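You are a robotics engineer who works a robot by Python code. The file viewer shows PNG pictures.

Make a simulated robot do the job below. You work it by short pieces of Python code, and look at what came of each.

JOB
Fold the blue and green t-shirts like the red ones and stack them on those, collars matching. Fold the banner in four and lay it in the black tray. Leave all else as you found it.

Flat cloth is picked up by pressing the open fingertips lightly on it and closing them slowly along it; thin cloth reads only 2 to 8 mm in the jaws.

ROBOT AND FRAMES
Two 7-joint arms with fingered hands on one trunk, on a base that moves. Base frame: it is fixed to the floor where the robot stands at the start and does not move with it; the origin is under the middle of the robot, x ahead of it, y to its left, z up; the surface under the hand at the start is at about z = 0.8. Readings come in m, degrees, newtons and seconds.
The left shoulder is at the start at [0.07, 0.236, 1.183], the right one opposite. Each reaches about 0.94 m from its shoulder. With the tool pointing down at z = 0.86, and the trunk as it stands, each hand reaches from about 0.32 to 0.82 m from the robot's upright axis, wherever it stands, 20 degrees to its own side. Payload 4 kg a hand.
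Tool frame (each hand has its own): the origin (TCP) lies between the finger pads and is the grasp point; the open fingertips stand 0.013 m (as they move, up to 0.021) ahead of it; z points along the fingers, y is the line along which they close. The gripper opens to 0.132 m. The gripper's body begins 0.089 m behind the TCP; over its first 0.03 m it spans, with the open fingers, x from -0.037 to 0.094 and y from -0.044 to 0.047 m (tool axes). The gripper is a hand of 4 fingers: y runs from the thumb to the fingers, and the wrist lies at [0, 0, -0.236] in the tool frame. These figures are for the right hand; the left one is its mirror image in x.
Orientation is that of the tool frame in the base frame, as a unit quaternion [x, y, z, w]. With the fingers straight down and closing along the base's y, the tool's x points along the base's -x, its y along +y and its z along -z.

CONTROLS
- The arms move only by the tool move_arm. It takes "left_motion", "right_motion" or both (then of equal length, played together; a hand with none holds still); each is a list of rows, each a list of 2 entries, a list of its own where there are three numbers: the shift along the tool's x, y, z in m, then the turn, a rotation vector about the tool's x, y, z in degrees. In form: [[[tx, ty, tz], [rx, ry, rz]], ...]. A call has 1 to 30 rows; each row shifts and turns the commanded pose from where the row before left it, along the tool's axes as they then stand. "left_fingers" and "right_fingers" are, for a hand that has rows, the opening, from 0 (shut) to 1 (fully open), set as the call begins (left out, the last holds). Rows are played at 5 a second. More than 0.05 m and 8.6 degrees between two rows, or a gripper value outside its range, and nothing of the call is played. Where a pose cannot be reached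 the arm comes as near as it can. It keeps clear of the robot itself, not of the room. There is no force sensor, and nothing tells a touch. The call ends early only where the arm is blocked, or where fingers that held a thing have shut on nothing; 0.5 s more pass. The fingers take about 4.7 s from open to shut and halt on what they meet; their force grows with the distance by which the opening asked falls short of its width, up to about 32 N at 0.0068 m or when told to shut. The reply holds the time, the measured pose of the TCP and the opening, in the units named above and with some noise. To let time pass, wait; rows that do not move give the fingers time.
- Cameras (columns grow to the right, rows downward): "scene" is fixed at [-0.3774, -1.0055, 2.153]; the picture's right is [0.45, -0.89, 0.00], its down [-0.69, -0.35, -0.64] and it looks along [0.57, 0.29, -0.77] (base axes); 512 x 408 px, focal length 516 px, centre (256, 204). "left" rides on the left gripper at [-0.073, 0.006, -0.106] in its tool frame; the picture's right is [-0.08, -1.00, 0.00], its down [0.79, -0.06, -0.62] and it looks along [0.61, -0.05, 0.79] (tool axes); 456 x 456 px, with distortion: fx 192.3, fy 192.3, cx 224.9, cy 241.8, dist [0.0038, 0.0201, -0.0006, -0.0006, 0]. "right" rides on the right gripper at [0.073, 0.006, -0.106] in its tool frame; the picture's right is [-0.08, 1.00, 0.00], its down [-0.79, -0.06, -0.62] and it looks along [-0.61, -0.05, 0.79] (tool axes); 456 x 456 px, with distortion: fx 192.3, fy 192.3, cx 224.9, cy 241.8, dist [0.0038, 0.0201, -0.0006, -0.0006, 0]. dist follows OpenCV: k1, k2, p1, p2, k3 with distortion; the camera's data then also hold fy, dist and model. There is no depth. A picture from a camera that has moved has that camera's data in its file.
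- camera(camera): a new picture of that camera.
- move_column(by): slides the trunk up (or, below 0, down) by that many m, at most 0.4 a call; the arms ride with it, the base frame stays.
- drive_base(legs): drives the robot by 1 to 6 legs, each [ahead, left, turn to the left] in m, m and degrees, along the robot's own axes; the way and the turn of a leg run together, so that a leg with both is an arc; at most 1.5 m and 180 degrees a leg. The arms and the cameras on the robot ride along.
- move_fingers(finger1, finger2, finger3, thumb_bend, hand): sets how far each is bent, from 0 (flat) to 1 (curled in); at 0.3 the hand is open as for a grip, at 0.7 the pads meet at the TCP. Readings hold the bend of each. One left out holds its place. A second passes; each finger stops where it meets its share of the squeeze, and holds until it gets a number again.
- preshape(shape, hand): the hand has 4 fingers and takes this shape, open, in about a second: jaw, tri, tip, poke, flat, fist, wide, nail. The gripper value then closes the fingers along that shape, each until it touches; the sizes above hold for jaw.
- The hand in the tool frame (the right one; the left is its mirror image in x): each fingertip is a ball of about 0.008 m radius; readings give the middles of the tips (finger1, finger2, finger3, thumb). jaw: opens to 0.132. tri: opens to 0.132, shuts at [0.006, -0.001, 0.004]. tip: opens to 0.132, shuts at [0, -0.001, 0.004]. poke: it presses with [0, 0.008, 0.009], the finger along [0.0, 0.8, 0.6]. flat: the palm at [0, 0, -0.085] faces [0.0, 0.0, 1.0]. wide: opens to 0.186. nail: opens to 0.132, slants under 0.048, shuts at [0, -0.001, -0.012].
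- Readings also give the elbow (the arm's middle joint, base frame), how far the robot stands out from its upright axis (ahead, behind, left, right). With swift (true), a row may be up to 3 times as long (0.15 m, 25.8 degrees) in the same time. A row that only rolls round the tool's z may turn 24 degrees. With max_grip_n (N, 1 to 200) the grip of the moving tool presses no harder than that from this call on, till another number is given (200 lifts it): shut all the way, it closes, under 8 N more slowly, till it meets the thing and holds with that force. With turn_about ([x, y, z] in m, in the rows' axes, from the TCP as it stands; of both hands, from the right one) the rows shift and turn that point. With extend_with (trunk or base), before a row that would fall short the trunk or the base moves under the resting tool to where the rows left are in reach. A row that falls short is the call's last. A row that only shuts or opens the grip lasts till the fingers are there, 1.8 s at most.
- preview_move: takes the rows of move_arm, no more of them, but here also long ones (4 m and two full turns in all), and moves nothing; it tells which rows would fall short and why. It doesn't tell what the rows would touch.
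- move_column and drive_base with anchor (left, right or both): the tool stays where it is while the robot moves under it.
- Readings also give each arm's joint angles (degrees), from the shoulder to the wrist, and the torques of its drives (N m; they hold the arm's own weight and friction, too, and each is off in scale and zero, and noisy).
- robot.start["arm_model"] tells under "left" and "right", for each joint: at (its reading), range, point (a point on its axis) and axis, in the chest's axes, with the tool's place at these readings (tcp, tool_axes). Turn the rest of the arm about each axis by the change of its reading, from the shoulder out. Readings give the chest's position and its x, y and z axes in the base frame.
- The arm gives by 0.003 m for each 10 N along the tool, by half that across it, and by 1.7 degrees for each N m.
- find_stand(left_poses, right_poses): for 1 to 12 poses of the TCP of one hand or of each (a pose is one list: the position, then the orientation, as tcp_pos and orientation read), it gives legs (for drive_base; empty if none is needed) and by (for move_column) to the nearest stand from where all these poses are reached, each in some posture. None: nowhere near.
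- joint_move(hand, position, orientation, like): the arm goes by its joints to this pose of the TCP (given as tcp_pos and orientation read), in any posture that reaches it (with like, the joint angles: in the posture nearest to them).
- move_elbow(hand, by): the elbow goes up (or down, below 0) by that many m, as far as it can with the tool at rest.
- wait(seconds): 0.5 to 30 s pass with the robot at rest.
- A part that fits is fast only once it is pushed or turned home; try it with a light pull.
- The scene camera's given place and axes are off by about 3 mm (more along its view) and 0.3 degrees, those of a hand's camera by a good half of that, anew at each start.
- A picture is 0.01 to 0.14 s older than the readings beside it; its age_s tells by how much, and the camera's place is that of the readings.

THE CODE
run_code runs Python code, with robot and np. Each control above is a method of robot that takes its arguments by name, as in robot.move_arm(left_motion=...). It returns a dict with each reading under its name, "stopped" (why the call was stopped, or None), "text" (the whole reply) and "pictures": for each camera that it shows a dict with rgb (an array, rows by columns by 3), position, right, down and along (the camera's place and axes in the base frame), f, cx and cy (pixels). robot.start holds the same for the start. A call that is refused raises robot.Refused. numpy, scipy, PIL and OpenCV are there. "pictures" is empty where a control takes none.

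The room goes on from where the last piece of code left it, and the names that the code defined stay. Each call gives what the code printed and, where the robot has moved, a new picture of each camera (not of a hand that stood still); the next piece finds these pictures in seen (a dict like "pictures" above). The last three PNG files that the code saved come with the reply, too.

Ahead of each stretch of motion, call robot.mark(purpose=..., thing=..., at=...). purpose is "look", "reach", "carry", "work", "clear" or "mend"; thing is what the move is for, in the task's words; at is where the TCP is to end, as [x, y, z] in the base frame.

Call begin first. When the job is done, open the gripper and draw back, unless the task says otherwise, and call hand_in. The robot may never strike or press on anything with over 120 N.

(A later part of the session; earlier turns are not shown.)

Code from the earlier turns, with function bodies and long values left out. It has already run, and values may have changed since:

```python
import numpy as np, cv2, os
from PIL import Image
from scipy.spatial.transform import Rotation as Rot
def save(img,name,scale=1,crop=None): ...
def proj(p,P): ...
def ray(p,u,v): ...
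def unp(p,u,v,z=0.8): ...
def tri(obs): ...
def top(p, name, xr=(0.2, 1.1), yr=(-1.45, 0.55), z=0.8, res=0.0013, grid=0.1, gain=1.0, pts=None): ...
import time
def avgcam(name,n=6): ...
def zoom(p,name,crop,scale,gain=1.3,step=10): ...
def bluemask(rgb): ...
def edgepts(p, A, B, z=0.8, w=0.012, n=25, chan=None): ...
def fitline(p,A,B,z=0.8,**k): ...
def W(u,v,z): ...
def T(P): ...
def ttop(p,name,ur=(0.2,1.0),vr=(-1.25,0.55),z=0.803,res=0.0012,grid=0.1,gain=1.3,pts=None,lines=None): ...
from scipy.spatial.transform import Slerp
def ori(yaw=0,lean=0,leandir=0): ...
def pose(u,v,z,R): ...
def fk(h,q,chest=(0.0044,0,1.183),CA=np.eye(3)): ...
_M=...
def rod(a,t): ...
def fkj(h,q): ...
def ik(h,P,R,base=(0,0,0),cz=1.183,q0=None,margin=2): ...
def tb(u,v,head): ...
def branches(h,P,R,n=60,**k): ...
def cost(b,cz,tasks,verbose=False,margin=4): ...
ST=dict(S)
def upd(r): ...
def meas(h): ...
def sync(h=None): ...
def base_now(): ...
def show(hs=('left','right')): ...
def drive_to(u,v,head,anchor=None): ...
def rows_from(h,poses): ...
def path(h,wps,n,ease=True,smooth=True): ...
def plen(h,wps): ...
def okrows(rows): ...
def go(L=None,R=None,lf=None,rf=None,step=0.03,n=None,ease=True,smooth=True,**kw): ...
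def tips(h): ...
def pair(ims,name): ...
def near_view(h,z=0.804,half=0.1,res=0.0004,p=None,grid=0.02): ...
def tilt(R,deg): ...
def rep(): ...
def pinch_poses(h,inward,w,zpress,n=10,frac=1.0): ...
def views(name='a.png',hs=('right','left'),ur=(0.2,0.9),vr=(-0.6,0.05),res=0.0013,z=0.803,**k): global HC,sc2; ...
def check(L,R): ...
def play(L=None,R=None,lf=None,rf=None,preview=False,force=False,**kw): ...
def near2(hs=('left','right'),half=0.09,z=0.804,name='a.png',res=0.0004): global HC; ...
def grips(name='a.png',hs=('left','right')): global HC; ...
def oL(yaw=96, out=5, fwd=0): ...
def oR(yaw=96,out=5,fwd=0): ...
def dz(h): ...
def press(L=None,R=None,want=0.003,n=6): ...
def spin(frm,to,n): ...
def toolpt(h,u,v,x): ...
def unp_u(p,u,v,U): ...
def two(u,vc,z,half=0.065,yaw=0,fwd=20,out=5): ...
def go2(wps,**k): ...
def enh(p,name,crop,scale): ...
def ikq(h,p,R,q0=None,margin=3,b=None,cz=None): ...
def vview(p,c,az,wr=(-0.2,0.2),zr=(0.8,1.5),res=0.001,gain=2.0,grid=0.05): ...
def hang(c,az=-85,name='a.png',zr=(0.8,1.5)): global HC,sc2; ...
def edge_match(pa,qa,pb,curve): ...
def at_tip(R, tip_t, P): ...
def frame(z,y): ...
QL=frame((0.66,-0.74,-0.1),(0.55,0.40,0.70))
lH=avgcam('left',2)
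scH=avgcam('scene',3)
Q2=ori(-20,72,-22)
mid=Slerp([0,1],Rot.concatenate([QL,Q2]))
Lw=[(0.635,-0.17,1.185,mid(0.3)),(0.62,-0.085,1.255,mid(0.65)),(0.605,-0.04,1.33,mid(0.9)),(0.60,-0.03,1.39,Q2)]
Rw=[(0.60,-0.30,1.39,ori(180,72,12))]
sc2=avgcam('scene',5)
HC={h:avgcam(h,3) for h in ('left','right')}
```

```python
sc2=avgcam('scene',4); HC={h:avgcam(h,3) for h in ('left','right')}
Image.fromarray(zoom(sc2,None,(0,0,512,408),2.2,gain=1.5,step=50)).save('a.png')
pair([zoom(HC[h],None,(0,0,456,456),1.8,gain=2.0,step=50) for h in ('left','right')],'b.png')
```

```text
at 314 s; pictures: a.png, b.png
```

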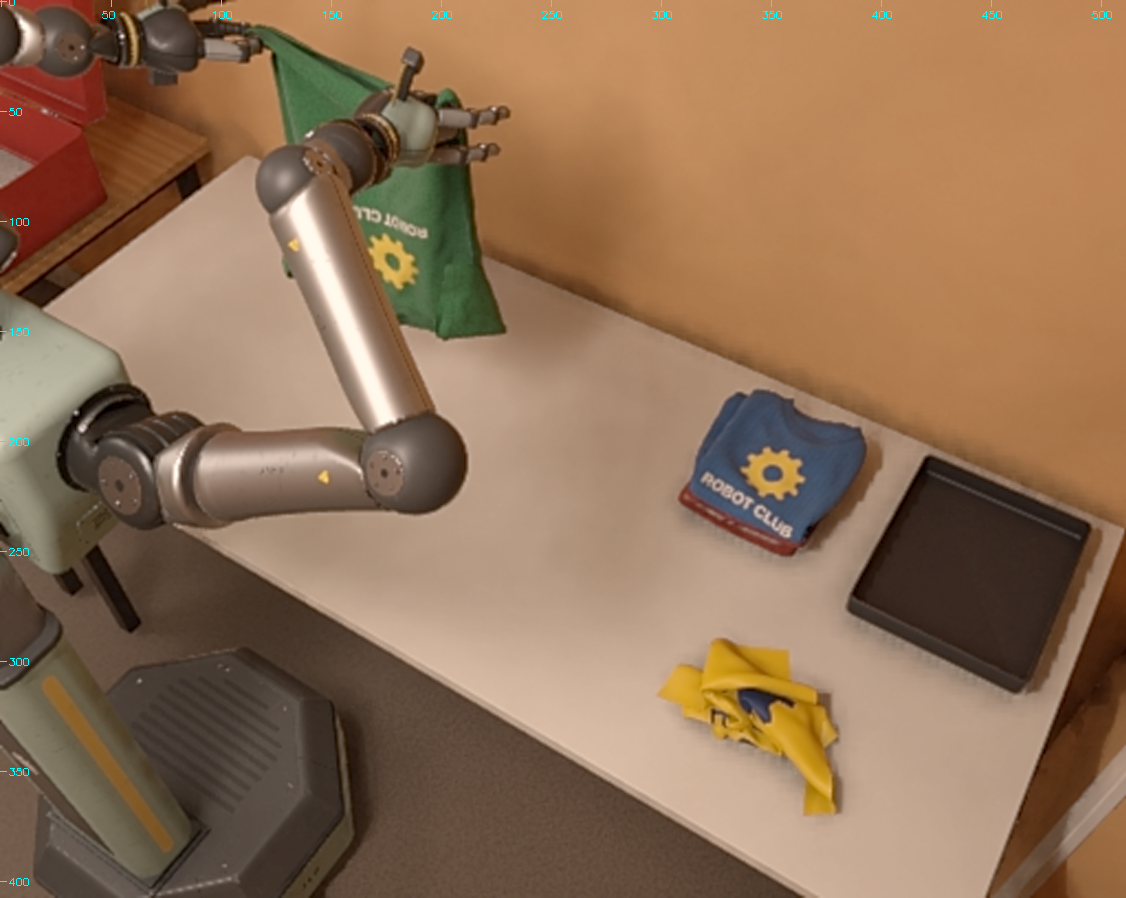

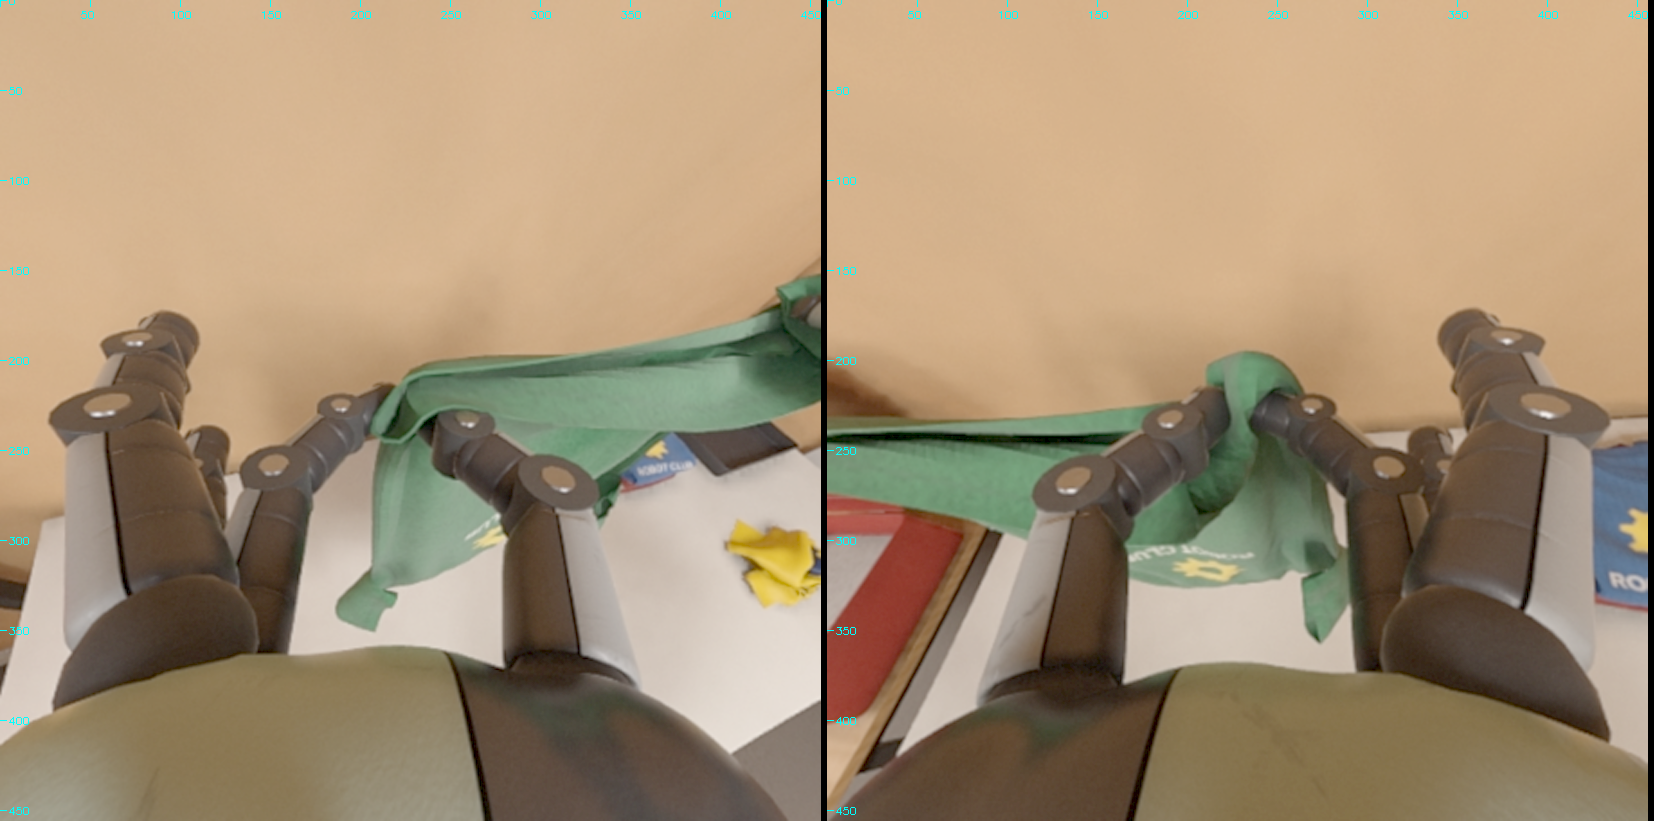

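```python
sc2=avgcam('scene',8)
zoom(sc2,'a.png',(100,0,245,165),6.5,gain=2.0,step=10)
zoom(HC['left'],'b.png',(170,130,456,360),4.5,gain=1.3,step=20)
zoom(HC['right'],'c.png',(0,160,300,370),4.5,gain=1.3,step=20)
for h in ('left','right'): print(h,T(HC[h]['position']),tips(h).round(3))
```

```text
left [0.52843604 0.00889006 1.4931    ] [[ 0.637  0.041  1.409]
 [ 0.608 -0.024  1.388]
 [ 0.624  0.045  1.365]
 [ 0.598 -0.039  1.389]]
right [ 0.52826656 -0.33453153  1.4905    ] [[ 0.622 -0.374  1.396]
 [ 0.607 -0.307  1.387]
 [ 0.608 -0.369  1.353]
 [ 0.603 -0.29   1.392]]
at 314 s; pictures: a.png, b.png, c.png
```

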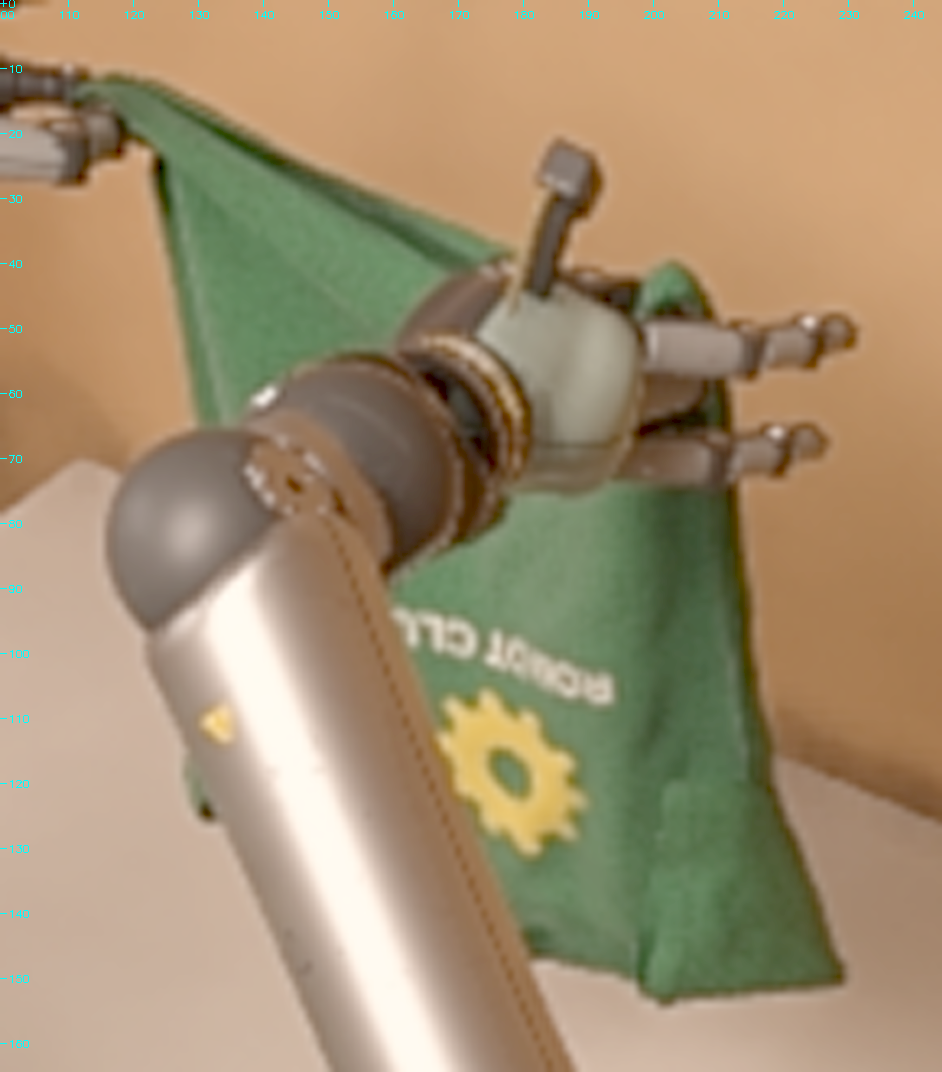

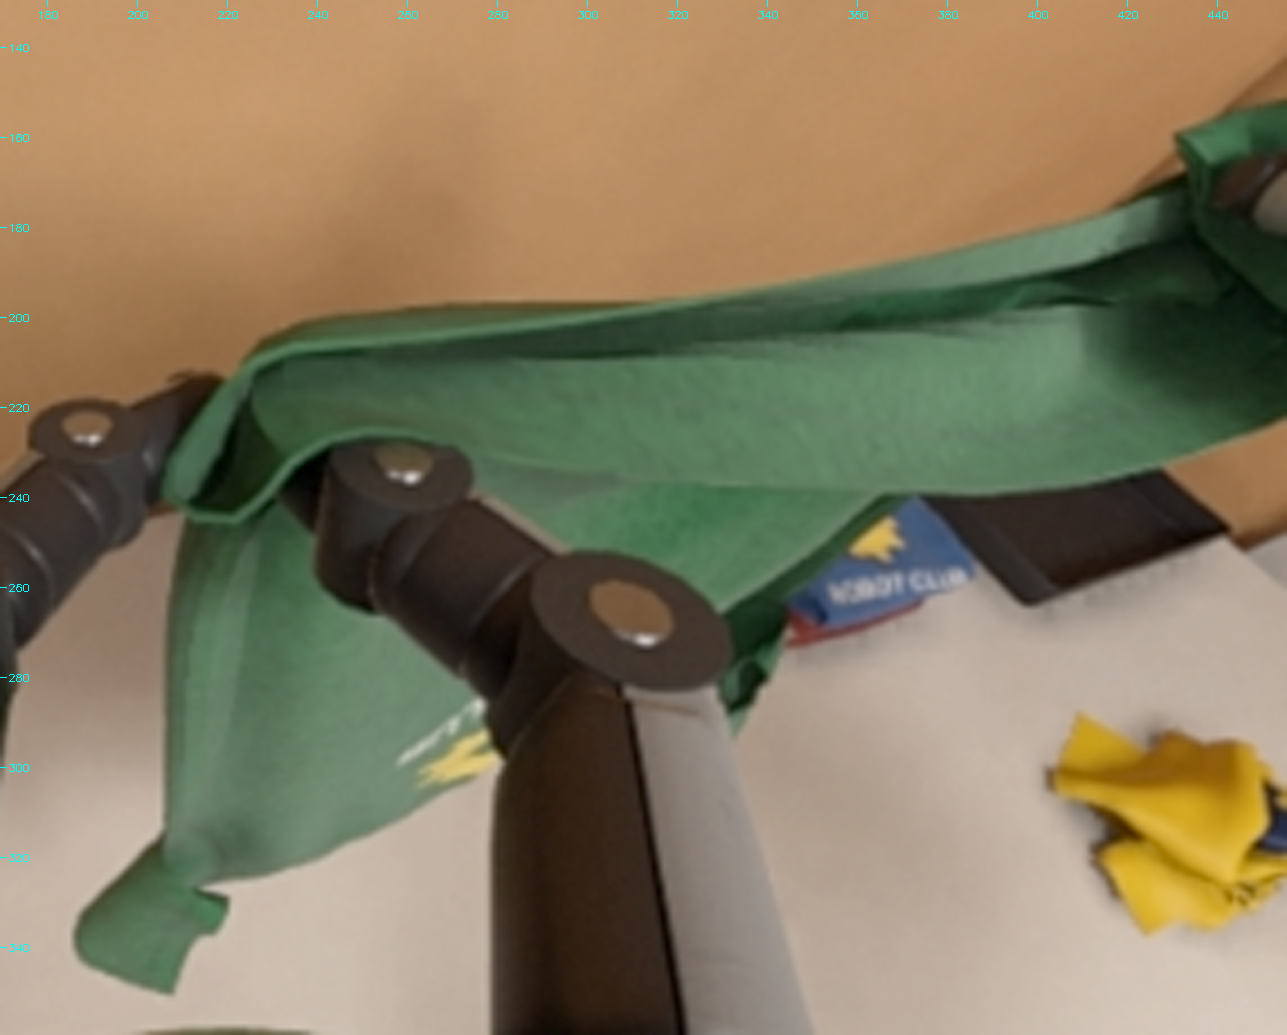

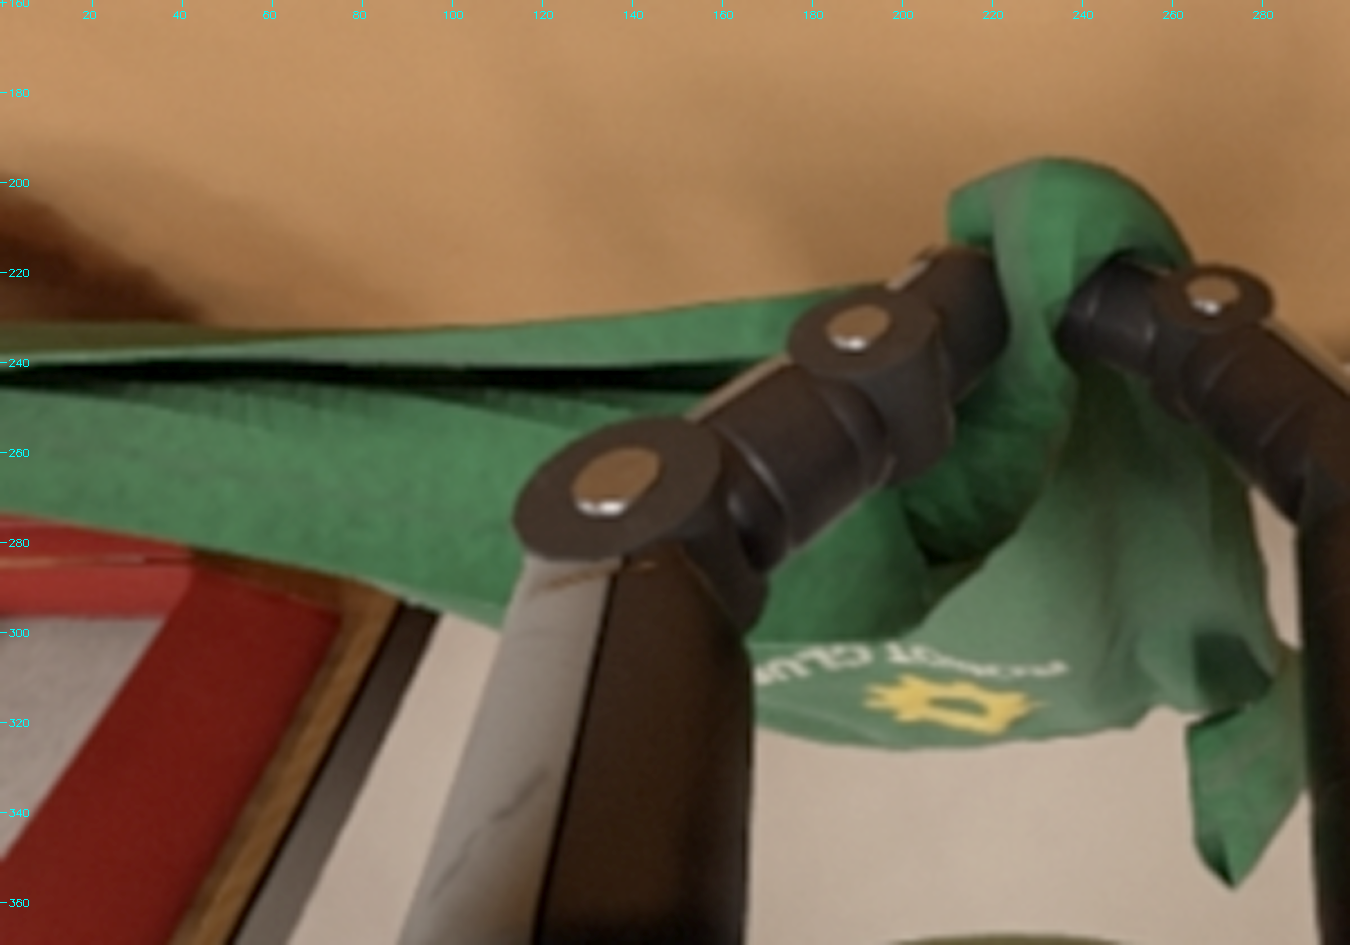

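```python
def on_curve(p,uv,q,poly,ts=np.linspace(0.08,0.5,400)):
    d=ray(p,*uv); P=p['position']+ts[:,None]*d; pr=proj(q,P)
    poly=np.array(poly,float); dense=np.vstack([np.linspace(poly[i],poly[i+1],40) for i in range(len(poly)-1)])
    D=np.linalg.norm(pr[:,None]-dense[None],axis=2).min(1); i=np.nanargmin(D); return T(P[i]).round(3),D[i].round(1)
near_sc=[(120,14),(133,19.5),(147,27),(160,36),(168,42),(176,48)]
far_sc=[(118,11.5),(125,13),(140,21),(160,30.5),(178,38.5),(195,46)]
for uv in [(280,231),(310,236),(350,238),(390,239),(420,235),(450,224)]: print('near',on_curve(HC['left'],uv,sc2,near_sc))
for uv in [(260,199),(300,197),(340,194),(380,185),(410,178),(430,171)]: print('far',on_curve(HC['left'],uv,sc2,far_sc))
```

```text
near (array([ 0.579, -0.054,  1.407]), np.float64(6.3))
near (array([ 0.567, -0.063,  1.414]), np.float64(7.3))
near (array([ 0.556, -0.074,  1.422]), np.float64(7.5))
near (array([ 0.547, -0.085,  1.429]), np.float64(7.6))
near (array([ 0.544, -0.091,  1.435]), np.float64(6.8))
near (array([ 0.543, -0.097,  1.441]), np.float64(5.1))
far (array([ 0.596, -0.046,  1.417]), np.float64(0.2))
far (array([ 0.584, -0.06 ,  1.427]), np.float64(0.4))
far (array([ 0.573, -0.072,  1.436]), np.float64(0.3))
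far (array([ 0.569, -0.087,  1.442]), np.float64(0.0))
far (array([ 0.587, -0.157,  1.419]), np.float64(0.0))
far (array([ 0.622, -0.279,  1.38 ]), np.float64(0.3))
at 314 s; pictures: none, as the robot has not moved
```

```python
def lay2(u,vc,z,half,lean,toe=10):
    return (u,vc+half,z,ori(-toe,lean,-toe)),(u,vc-half,z,ori(180+toe*0,lean,toe))
def P7(w): return [float(x) for x in W(*w[:3])]+[float(x) for x in w[3].as_quat()]
vc=-0.06
LAY=[lay2(0.86,vc,1.24,0.137,72),lay2(0.70,vc,1.12,0.137,62),lay2(0.54,vc,0.98,0.137,48),lay2(0.38,vc,0.845,0.137,35)]
r=robot.find_stand(left_poses=[P7(w[0]) for w in LAY],right_poses=[P7(w[1]) for w in LAY]); print(r['text'][:600])
print(base_now(),T([*base_now()[:2],0]))
```

```text
legs: []
by: 0.1
(0.0594, -0.0193, -5.4) [ 0.06085607 -0.01404951  0.        ]
at 314 s; pictures: scene
```

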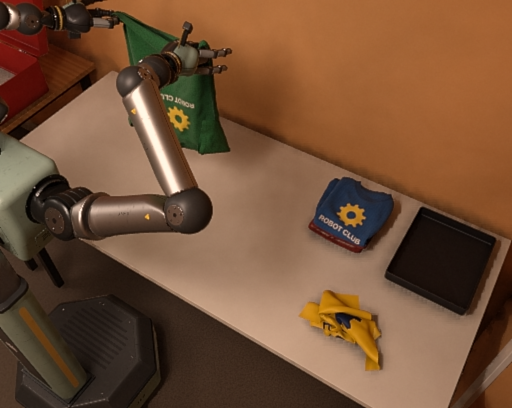

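```python
vc=-0.014
def mk(lean_end=35,ue=0.38): return [lay2(0.86,vc,1.24,0.137,72),lay2(0.70,vc,1.12,0.137,62),lay2(0.54,vc,0.98,0.137,48),lay2(ue,vc,0.845,0.137,lean_end)]
for bu in (0.061,0.0,-0.04):
    print('base',bu)
    for h,k in (('left',0),('right',1)):
        q=ST[h+'_joint angles']
        for w in mk():
            o=ikq(h,w[k][:3],w[k][3],q0=q,b=tb(bu,vc,0)); q=o[0]; print('  ',h,o)
print([ (_M[h]['lo'],_M[h]['hi']) for h in ('left',)])
```

```text
base 0.061
   left ([119, 37, -104, 91, -41, -27, -141], np.float64(0.0), np.float64(0.0), array([0.39, 0.4 , 1.32]))
   left ([117, 46, -100, 125, -62, -37, -117], np.float64(0.0), np.float64(0.0), array([0.37, 0.45, 1.3 ]))
   left ([110, 39, -102, 141, -81, -32, -88], np.float64(0.025), np.float64(5.5), array([0.41, 0.42, 1.28]))
   left ([107, -15, -130, 141, -81, -30, -29], np.float64(0.059), np.float64(13.8), array([0.45, 0.11, 1.26]))
   right ([121, 36, -106, 92, -40, -26, -129], np.float64(0.0), np.float64(0.0), array([ 0.39, -0.43,  1.33]))
   right ([123, 45, -108, 125, -58, -35, -105], np.float64(0.0), np.float64(0.0), array([ 0.36, -0.47,  1.32]))
   right ([110, 39, -102, 141, -81, -32, -78], np.float64(0.025), np.float64(5.5), array([ 0.4 , -0.44,  1.28]))
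   right ([107, -15, -130, 141, -81, -30, -19], np.float64(0.059), np.float64(13.8), array([ 0.45, -0.14,  1.26]))
base 0.0
   left ([114, 30, -101, 76, -37, -22, -149], np.float64(0.0), np.float64(0.0), array([0.36, 0.37, 1.31]))
   left ([115, 43, -104, 113, -52, -34, -128], np.float64(0.0), np.float64(0.0), array([0.32, 0.44, 1.3 ]))
   left ([113, 43, -110, 137, -68, -39, -99], np.float64(0.0), np.float64(0.0), array([0.33, 0.44, 1.28]))
   left ([98, 23, -118, 141, -81, -42, -69], np.float64(0.036), np.float64(6.4), array([0.4 , 0.33, 1.22]))
   right ([117, 29, -107, 76, -34, -20, -135], np.float64(0.0), np.float64(0.0), array([ 0.36, -0.39,  1.32]))
   right ([120, 42, -110, 113, -49, -32, -116], np.float64(0.0), np.float64(0.0), array([ 0.31, -0.46,  1.31]))
   right ([116, 42, -114, 137, -65, -39, -89], np.float64(0.0), np.float64(0.0), array([ 0.32, -0.46,  1.3 ]))
   right ([98, 23, -118, 141, -81, -42, -59], np.float64(0.036), np.float64(6.4), array([ 0.4 , -0.36,  1.22]))
base -0.04
   left ([110, 25, -99, 63, -34, -18, -156], np.float64(0.0), np.float64(0.0), array([0.34, 0.34, 1.29]))
   left ([110, 41, -99, 104, -50, -32, -136], np.float64(0.0), np.float64(0.0), array([0.3 , 0.43, 1.28]))
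   left ([108, 44, -106, 130, -65, -38, -110], np.float64(0.0), np.float64(0.0), array([0.29, 0.44, 1.26]))
   left ([91, 35, -110, 141, -81, -47, -83], np.float64(0.013), np.float64(2.0), array([0.33, 0.4 , 1.18]))
   right ([115, 24, -108, 63, -32, -14, -139], np.float64(0.0), np.float64(0.0), array([ 0.33, -0.36,  1.31]))
   right ([115, 40, -106, 104, -47, -31, -123], np.float64(0.0), np.float64(0.0), array([ 0.29, -0.45,  1.3 ]))
   right ([112, 43, -111, 130, -62, -37, -99], np.float64(0.0), np.float64(0.0), array([ 0.29, -0.47,  1.28]))
   right ([91, 35, -110, 141, -81, -47, -73], np.float64(0.013), np.float64(2.0), array([ 0.33, -0.42,  1.18]))
[(array([ -66.,  -23., -147.,    2.,  -84., -115., -172.]), array([170., 147., 147., 144.,  84., 115., 172.]))]
at 314 s; pictures: none, as the robot has not moved
```

```python
def mk(lean_end=35,ue=0.38): return [lay2(0.87,vc,1.24,0.137,72),lay2(0.70,vc,1.12,0.137,58),lay2(0.54,vc,0.98,0.137,40),lay2(ue,vc,0.835,0.137,lean_end)]
for bu,le,ue in ((-0.01,22,0.385),(-0.02,25,0.385),(-0.03,28,0.385)):
    print('base',bu)
    for h,k in (('left',0),('right',1)):
        q=ST[h+'_joint angles']
        for w in mk(le,ue):
            o=ikq(h,w[k][:3],w[k][3],q0=q,b=tb(bu,vc,0)); q=o[0]
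        print('  ',h,o)
```

```text
base -0.01
   left ([92, 37, -106, 141, -81, -31, -86], np.float64(0.003), np.float64(0.7), array([0.36, 0.4 , 1.19]))
   right ([92, 37, -106, 141, -81, -31, -76], np.float64(0.003), np.float64(0.7), array([ 0.36, -0.43,  1.19]))
base -0.02
   left ([91, 37, -106, 141, -81, -36, -86], np.float64(0.003), np.float64(0.6), array([0.35, 0.41, 1.18]))
   right ([91, 37, -106, 141, -81, -36, -77], np.float64(0.003), np.float64(0.6), array([ 0.35, -0.43,  1.18]))
base -0.03
   left ([90, 37, -106, 141, -81, -40, -87], np.float64(0.002), np.float64(0.4), array([0.33, 0.41, 1.18]))
   right ([90, 37, -106, 141, -81, -40, -77], np.float64(0.002), np.float64(0.4), array([ 0.33, -0.44,  1.18]))
at 314 s; pictures: none, as the robot has not moved
```

```python
robot.mark(purpose='work',thing='green t-shirt',at=list(map(float,W(0.39,vc,0.835))))
drive_to(-0.02,vc,0)
go2([lay2(0.72,-0.08,1.34,0.136,72),lay2(0.865,vc,1.265,0.137,72)],step=0.026)
sc2=avgcam('scene',4); HC={h:avgcam(h,2) for h in ('left','right')}
zoom(sc2,'a.png',(100,0,330,200),4.5,gain=2.0,step=20)
pair([zoom(HC[h],None,(80,150,400,400),2.5,gain=1.6,step=50) for h in ('left','right')],'b.png')
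print(ST['left_width'],ST['right_width'])
```

```text
0.0 0.0014
at 323 s; pictures: scene, right, left, a.png, b.png
```

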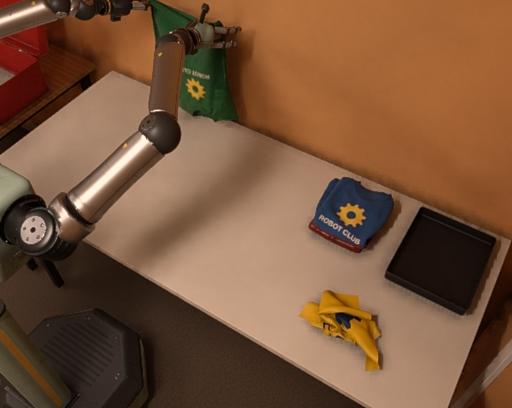

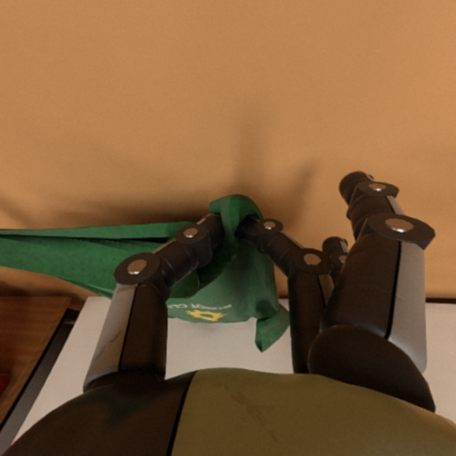

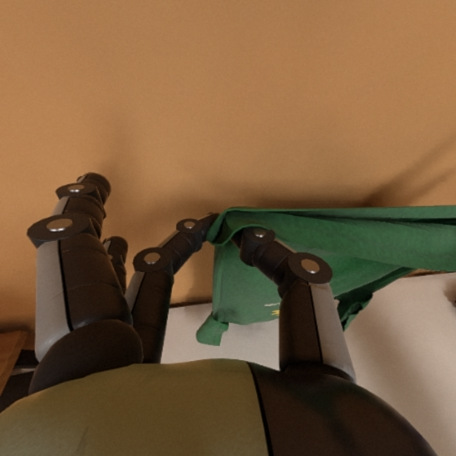

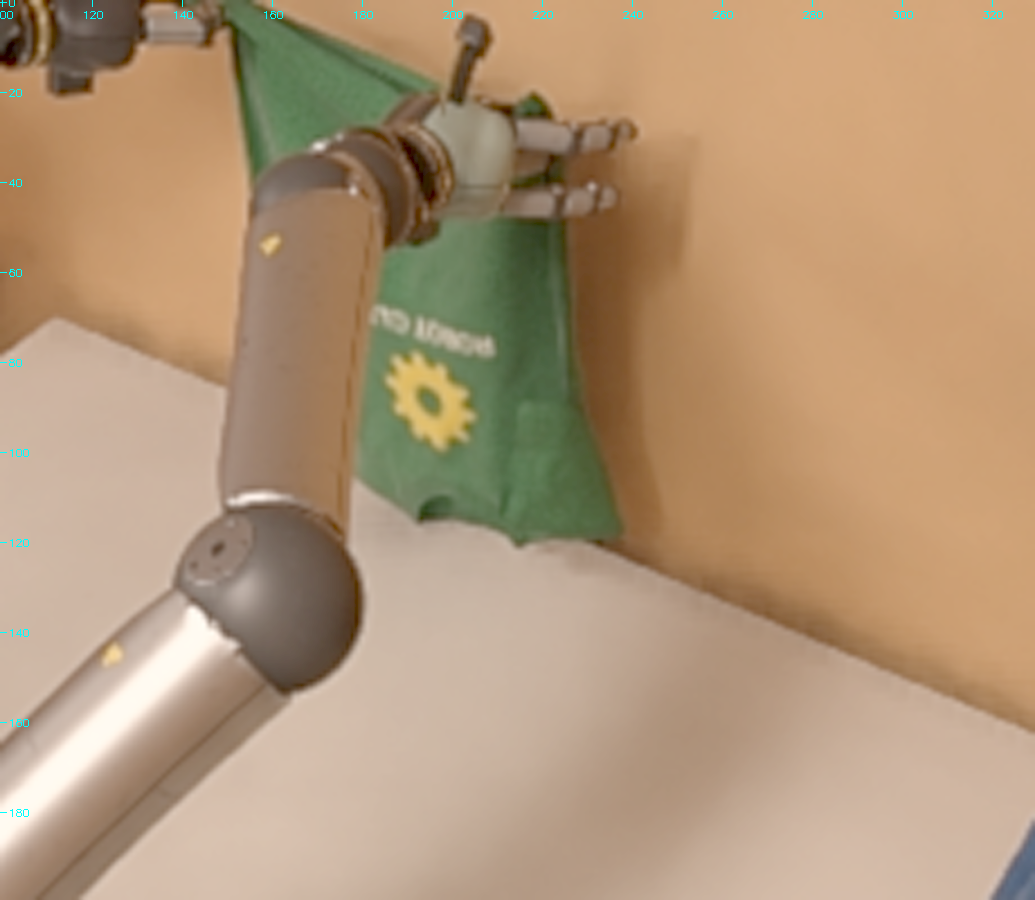

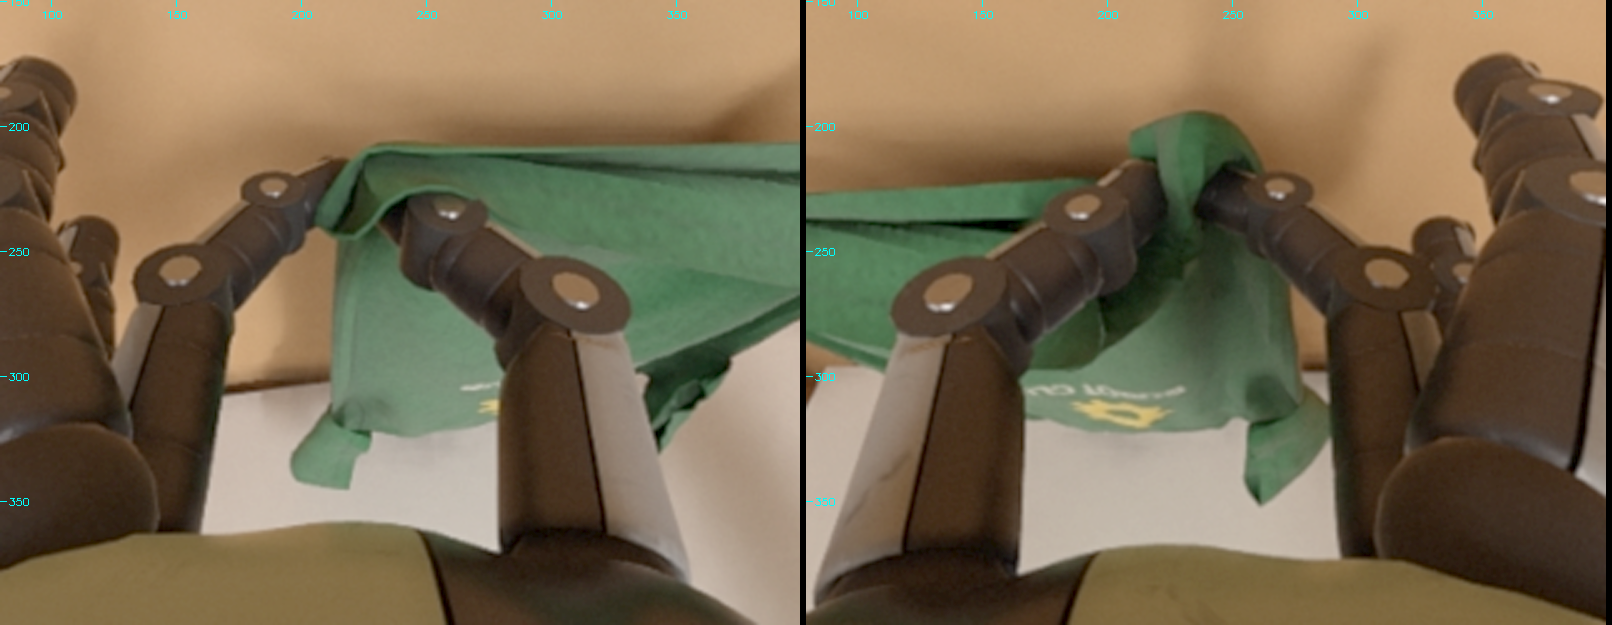

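```python
go2([lay2(0.78,vc,1.215,0.137,66),lay2(0.68,vc,1.135,0.137,57),lay2(0.53,vc,0.985,0.137,39),lay2(0.39,vc,0.845,0.137,20)],step=0.024)
views('a.png',hs=('right','left'),ur=(0.25,0.97),vr=(-0.36,0.33),res=0.0013)
print(ST['left_width'],ST['right_width'])
```

```text
0.0 0.0011
at 330 s; pictures: scene, right, left, a.png
```

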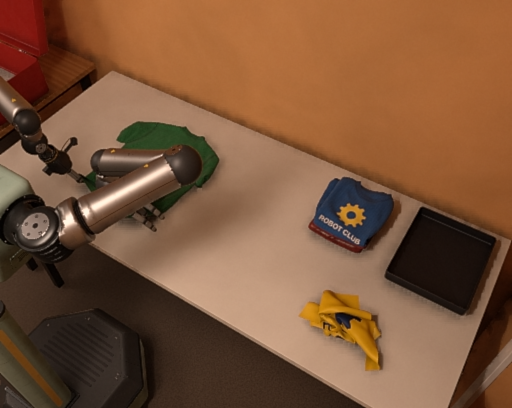

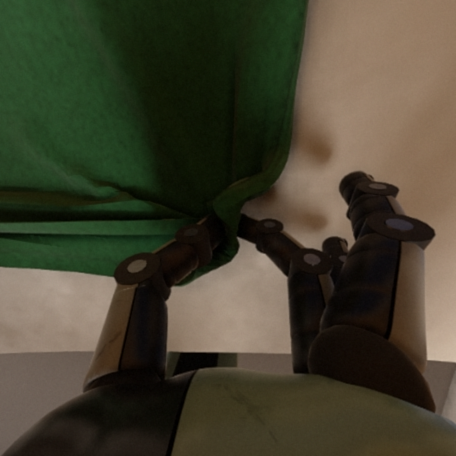

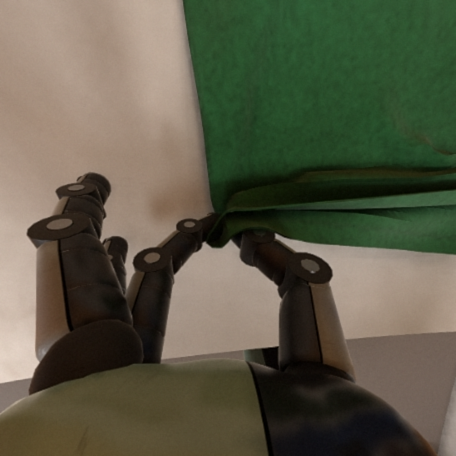

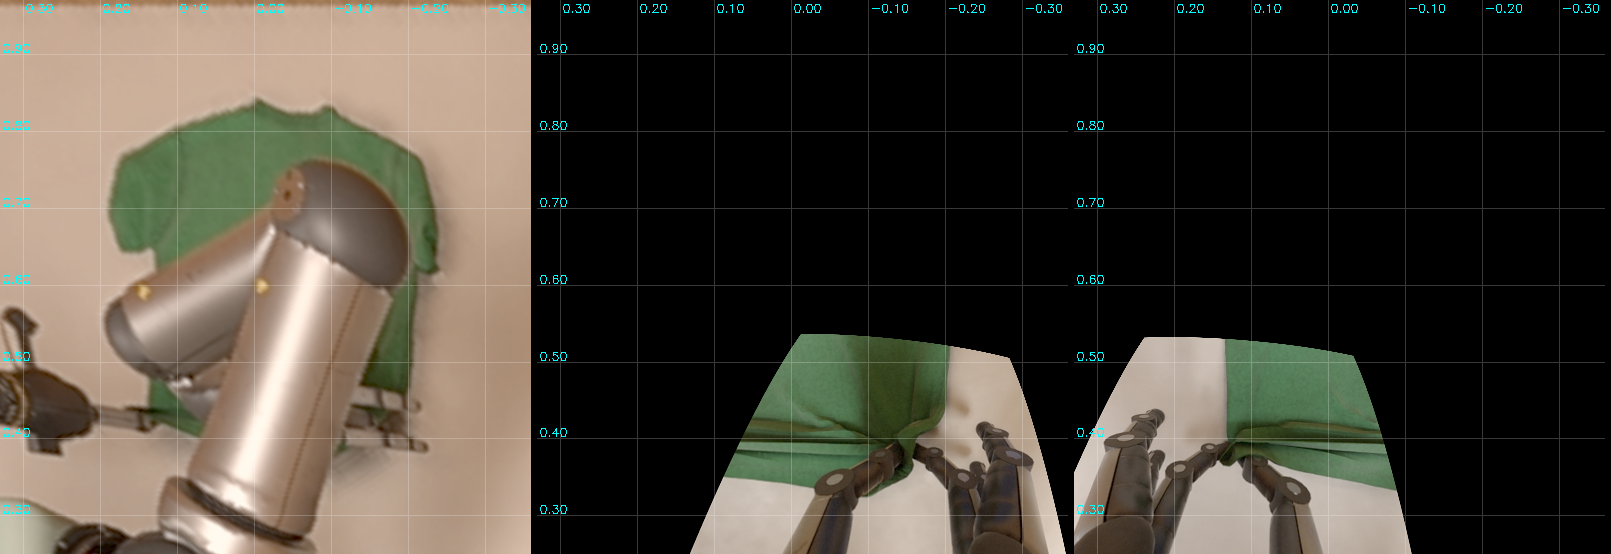

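```python
go2([lay2(0.382,vc,0.829,0.138,17)],n=2)
robot.mark(purpose='clear',thing='green t-shirt',at=list(map(float,W(0.42,vc,0.95))))
go2([lay2(0.382,vc,0.830,0.140,17)],n=7,lf=0.04,rf=0.04)
go2([lay2(0.385,vc,0.87,0.145,17),lay2(0.43,vc,0.97,0.19,15)],step=0.025)
views('a.png',hs=('right','left'),ur=(0.25,0.97),vr=(-0.36,0.33),res=0.0013)
```

```text
at 335 s; pictures: scene, right, left, a.png
```

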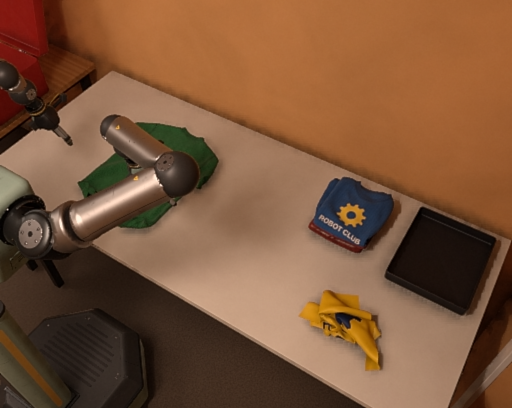

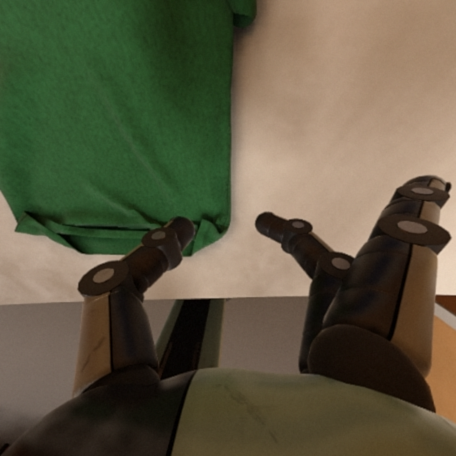

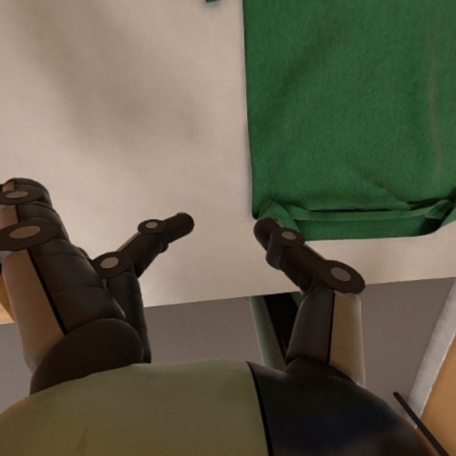

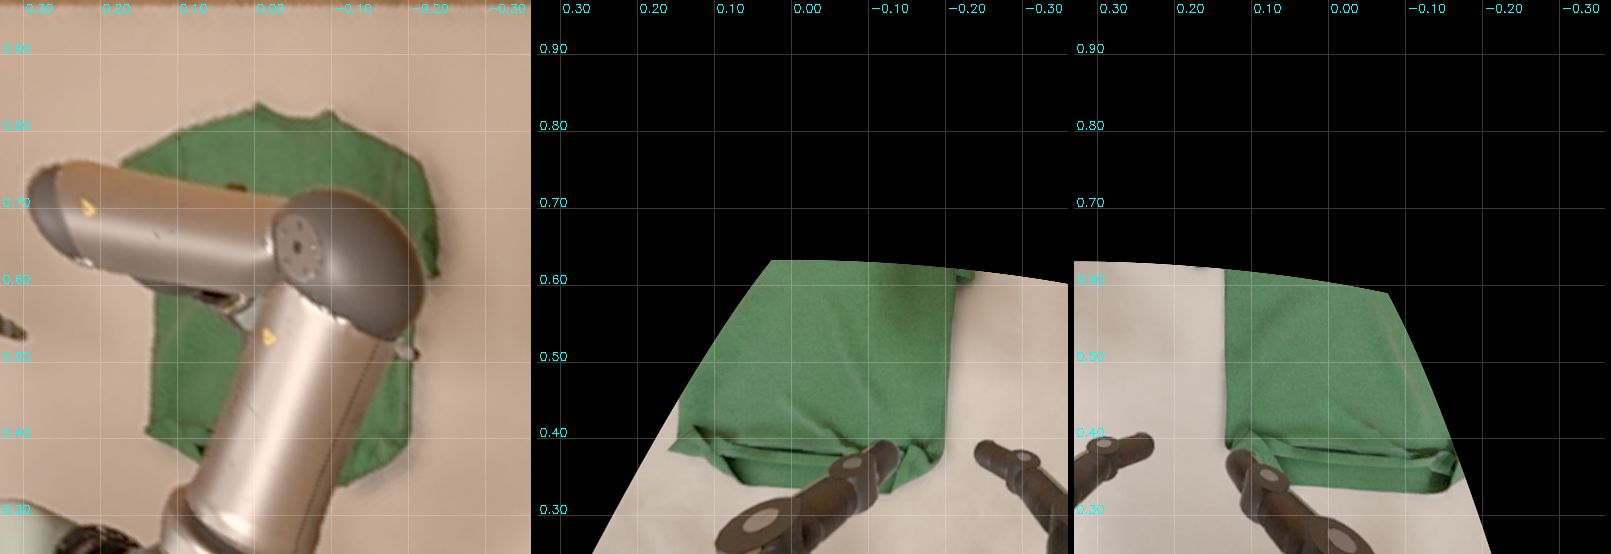

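```python
HC={h:avgcam(h,5) for h in ('left','right')}
a=ttop(HC['left'],None,ur=(0.29,0.47),vr=(-0.24,0.18),res=0.0003,gain=2.0,z=0.808,grid=0.05)
b=ttop(HC['right'],None,ur=(0.29,0.47),vr=(-0.24,0.18),res=0.0003,gain=2.0,z=0.808,grid=0.05)
Image.fromarray(np.vstack([a,b])).save('a.png')
a=zoom(HC['left'],None,(230,170,456,260),6,gain=2.0,step=20); b=zoom(HC['right'],None,(8,185,234,275),6,gain=2.0,step=20)
Image.fromarray(np.vstack([a,b])).save('b.png')
```

```text
at 335 s; pictures: a.png, b.png
```

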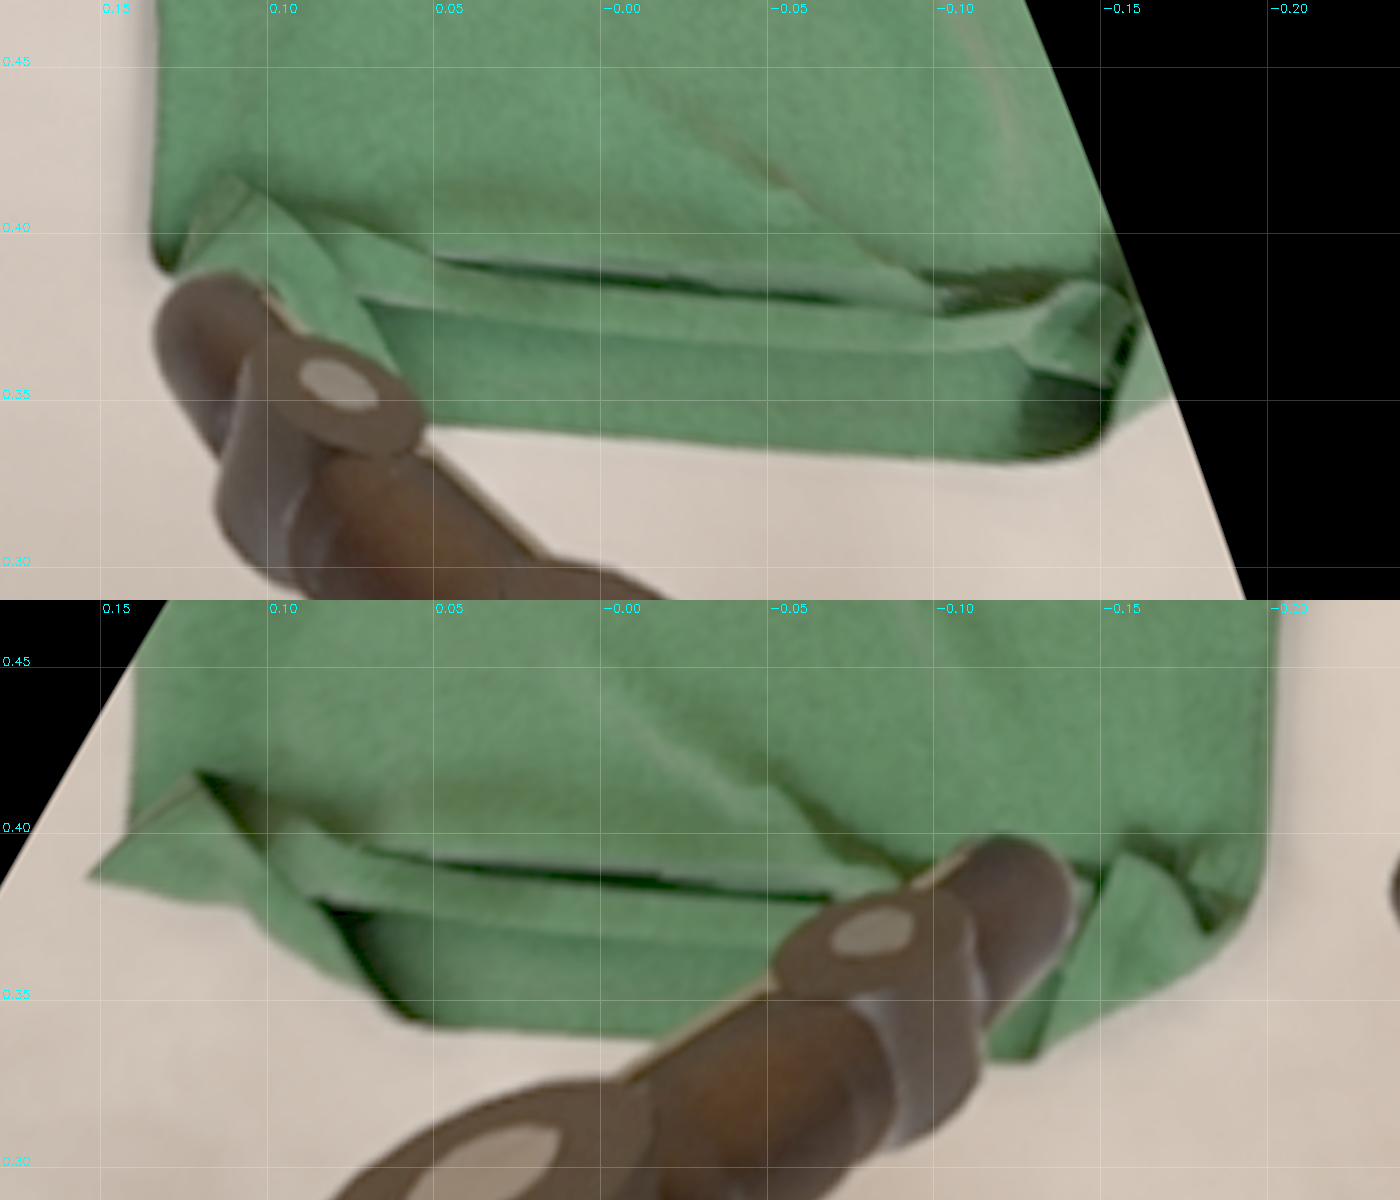

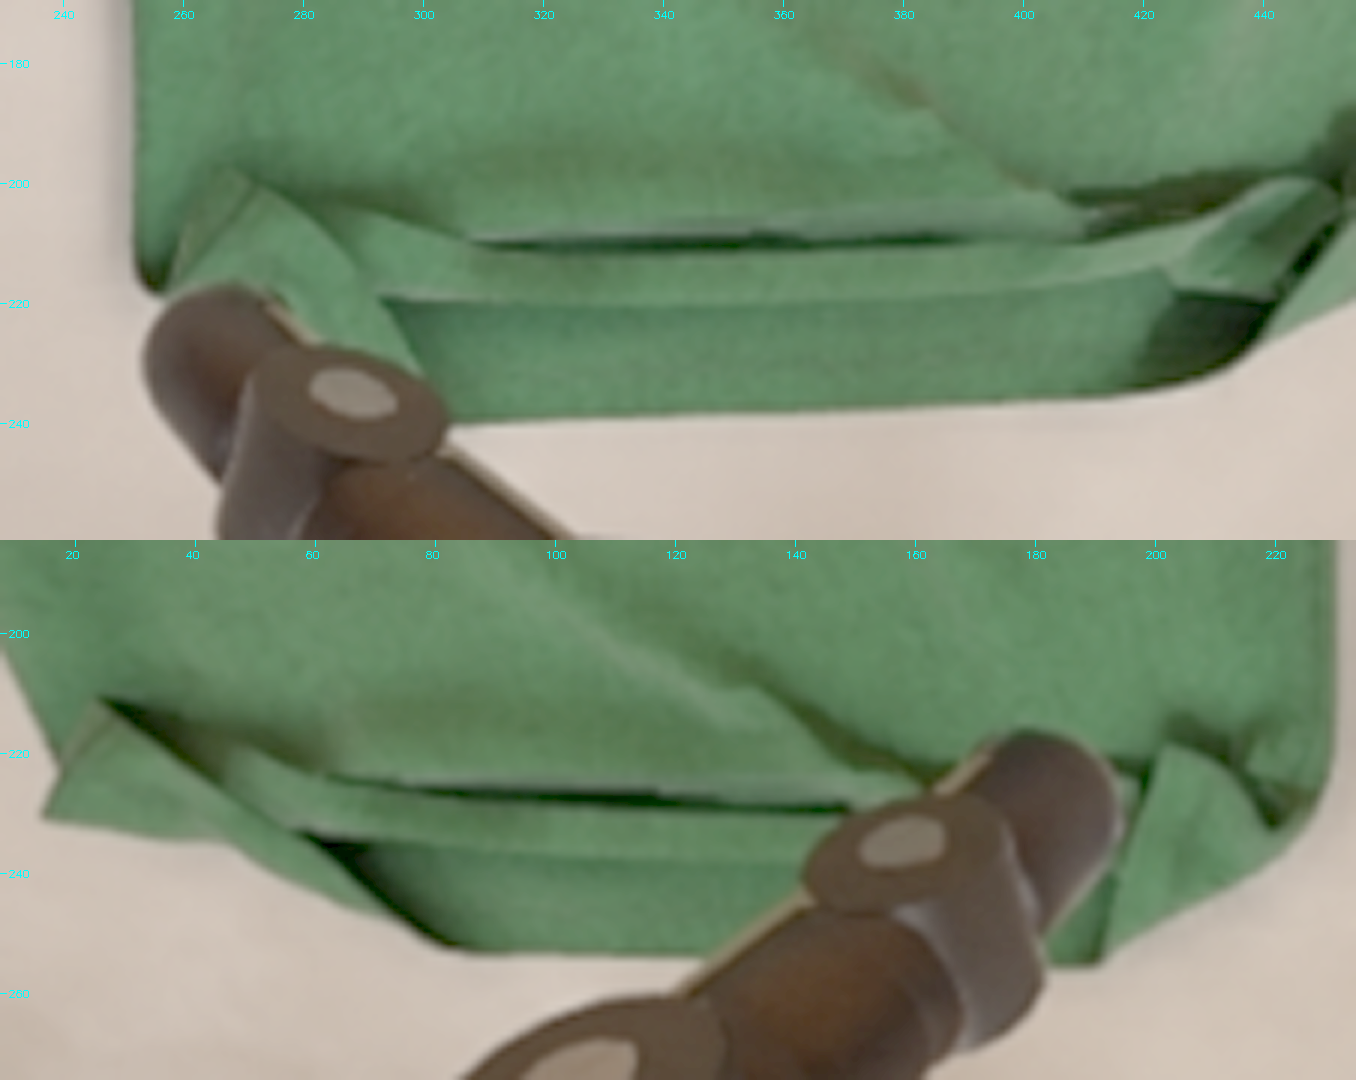

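```python
def t2(l,r):
    X,e=tri([(HC['left'],*l),(HC['right'],*r)]); print(T(X).round(3),e)
t2((271.2,201.2),(24.7,211.2))   # left apex
t2((292.5,218.5),(55.5,232.5))   # upper hem left end
t2((302,239.5),(83,252.5))   # lower hem left end
t2((444,199.5),(203,218.3))
t2((430,232),(191,255))
t2((307,208.5),(64,224))
```

```text
[0.418 0.108 0.819] [array([-0.1, -2.2]), array([0.5, 2. ])]
[0.385 0.077 0.819] [array([0., 0.]), array([-0., -0.])]
[0.344 0.056 0.808] [array([0. , 0.3]), array([-0. , -0.2])]
[ 0.387 -0.156  0.797] [array([ 0.2, -3.1]), array([0.1, 2.9])]
[ 0.338 -0.134  0.817] [array([0.1, 0.7]), array([-0. , -0.7])]
[0.398 0.057 0.82 ] [array([-0. , -0.1]), array([0. , 0.1])]
at 335 s; pictures: none, as the robot has not moved
```

```python
robot.mark(purpose='reach',thing='green t-shirt',at=list(map(float,W(0.385,-0.16,0.823))))
go([(0.395,0.135,0.885,ori(20,6,0))],[(0.38,-0.165,0.885,ori(200,6,0))],step=0.02,lf=0.05,rf=0.05)
H0=HC
HC={h:avgcam(h,4) for h in ('left','right')}
pair([zoom(HC[h],None,(130,120,320,300),4.2,gain=2.2,step=20) for h in ('left','right')],'a.png')
a=ttop(HC['left'],None,ur=(0.30,0.47),vr=(0.0,0.2),res=0.0003,gain=2.0,z=0.815,grid=0.02)
b=ttop(HC['right'],None,ur=(0.30,0.47),vr=(-0.25,-0.05),res=0.0003,gain=2.0,z=0.815,grid=0.02)
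pair([a,b],'b.png')
```

```text
at 337 s; pictures: scene, right, left, a.png, b.png
```

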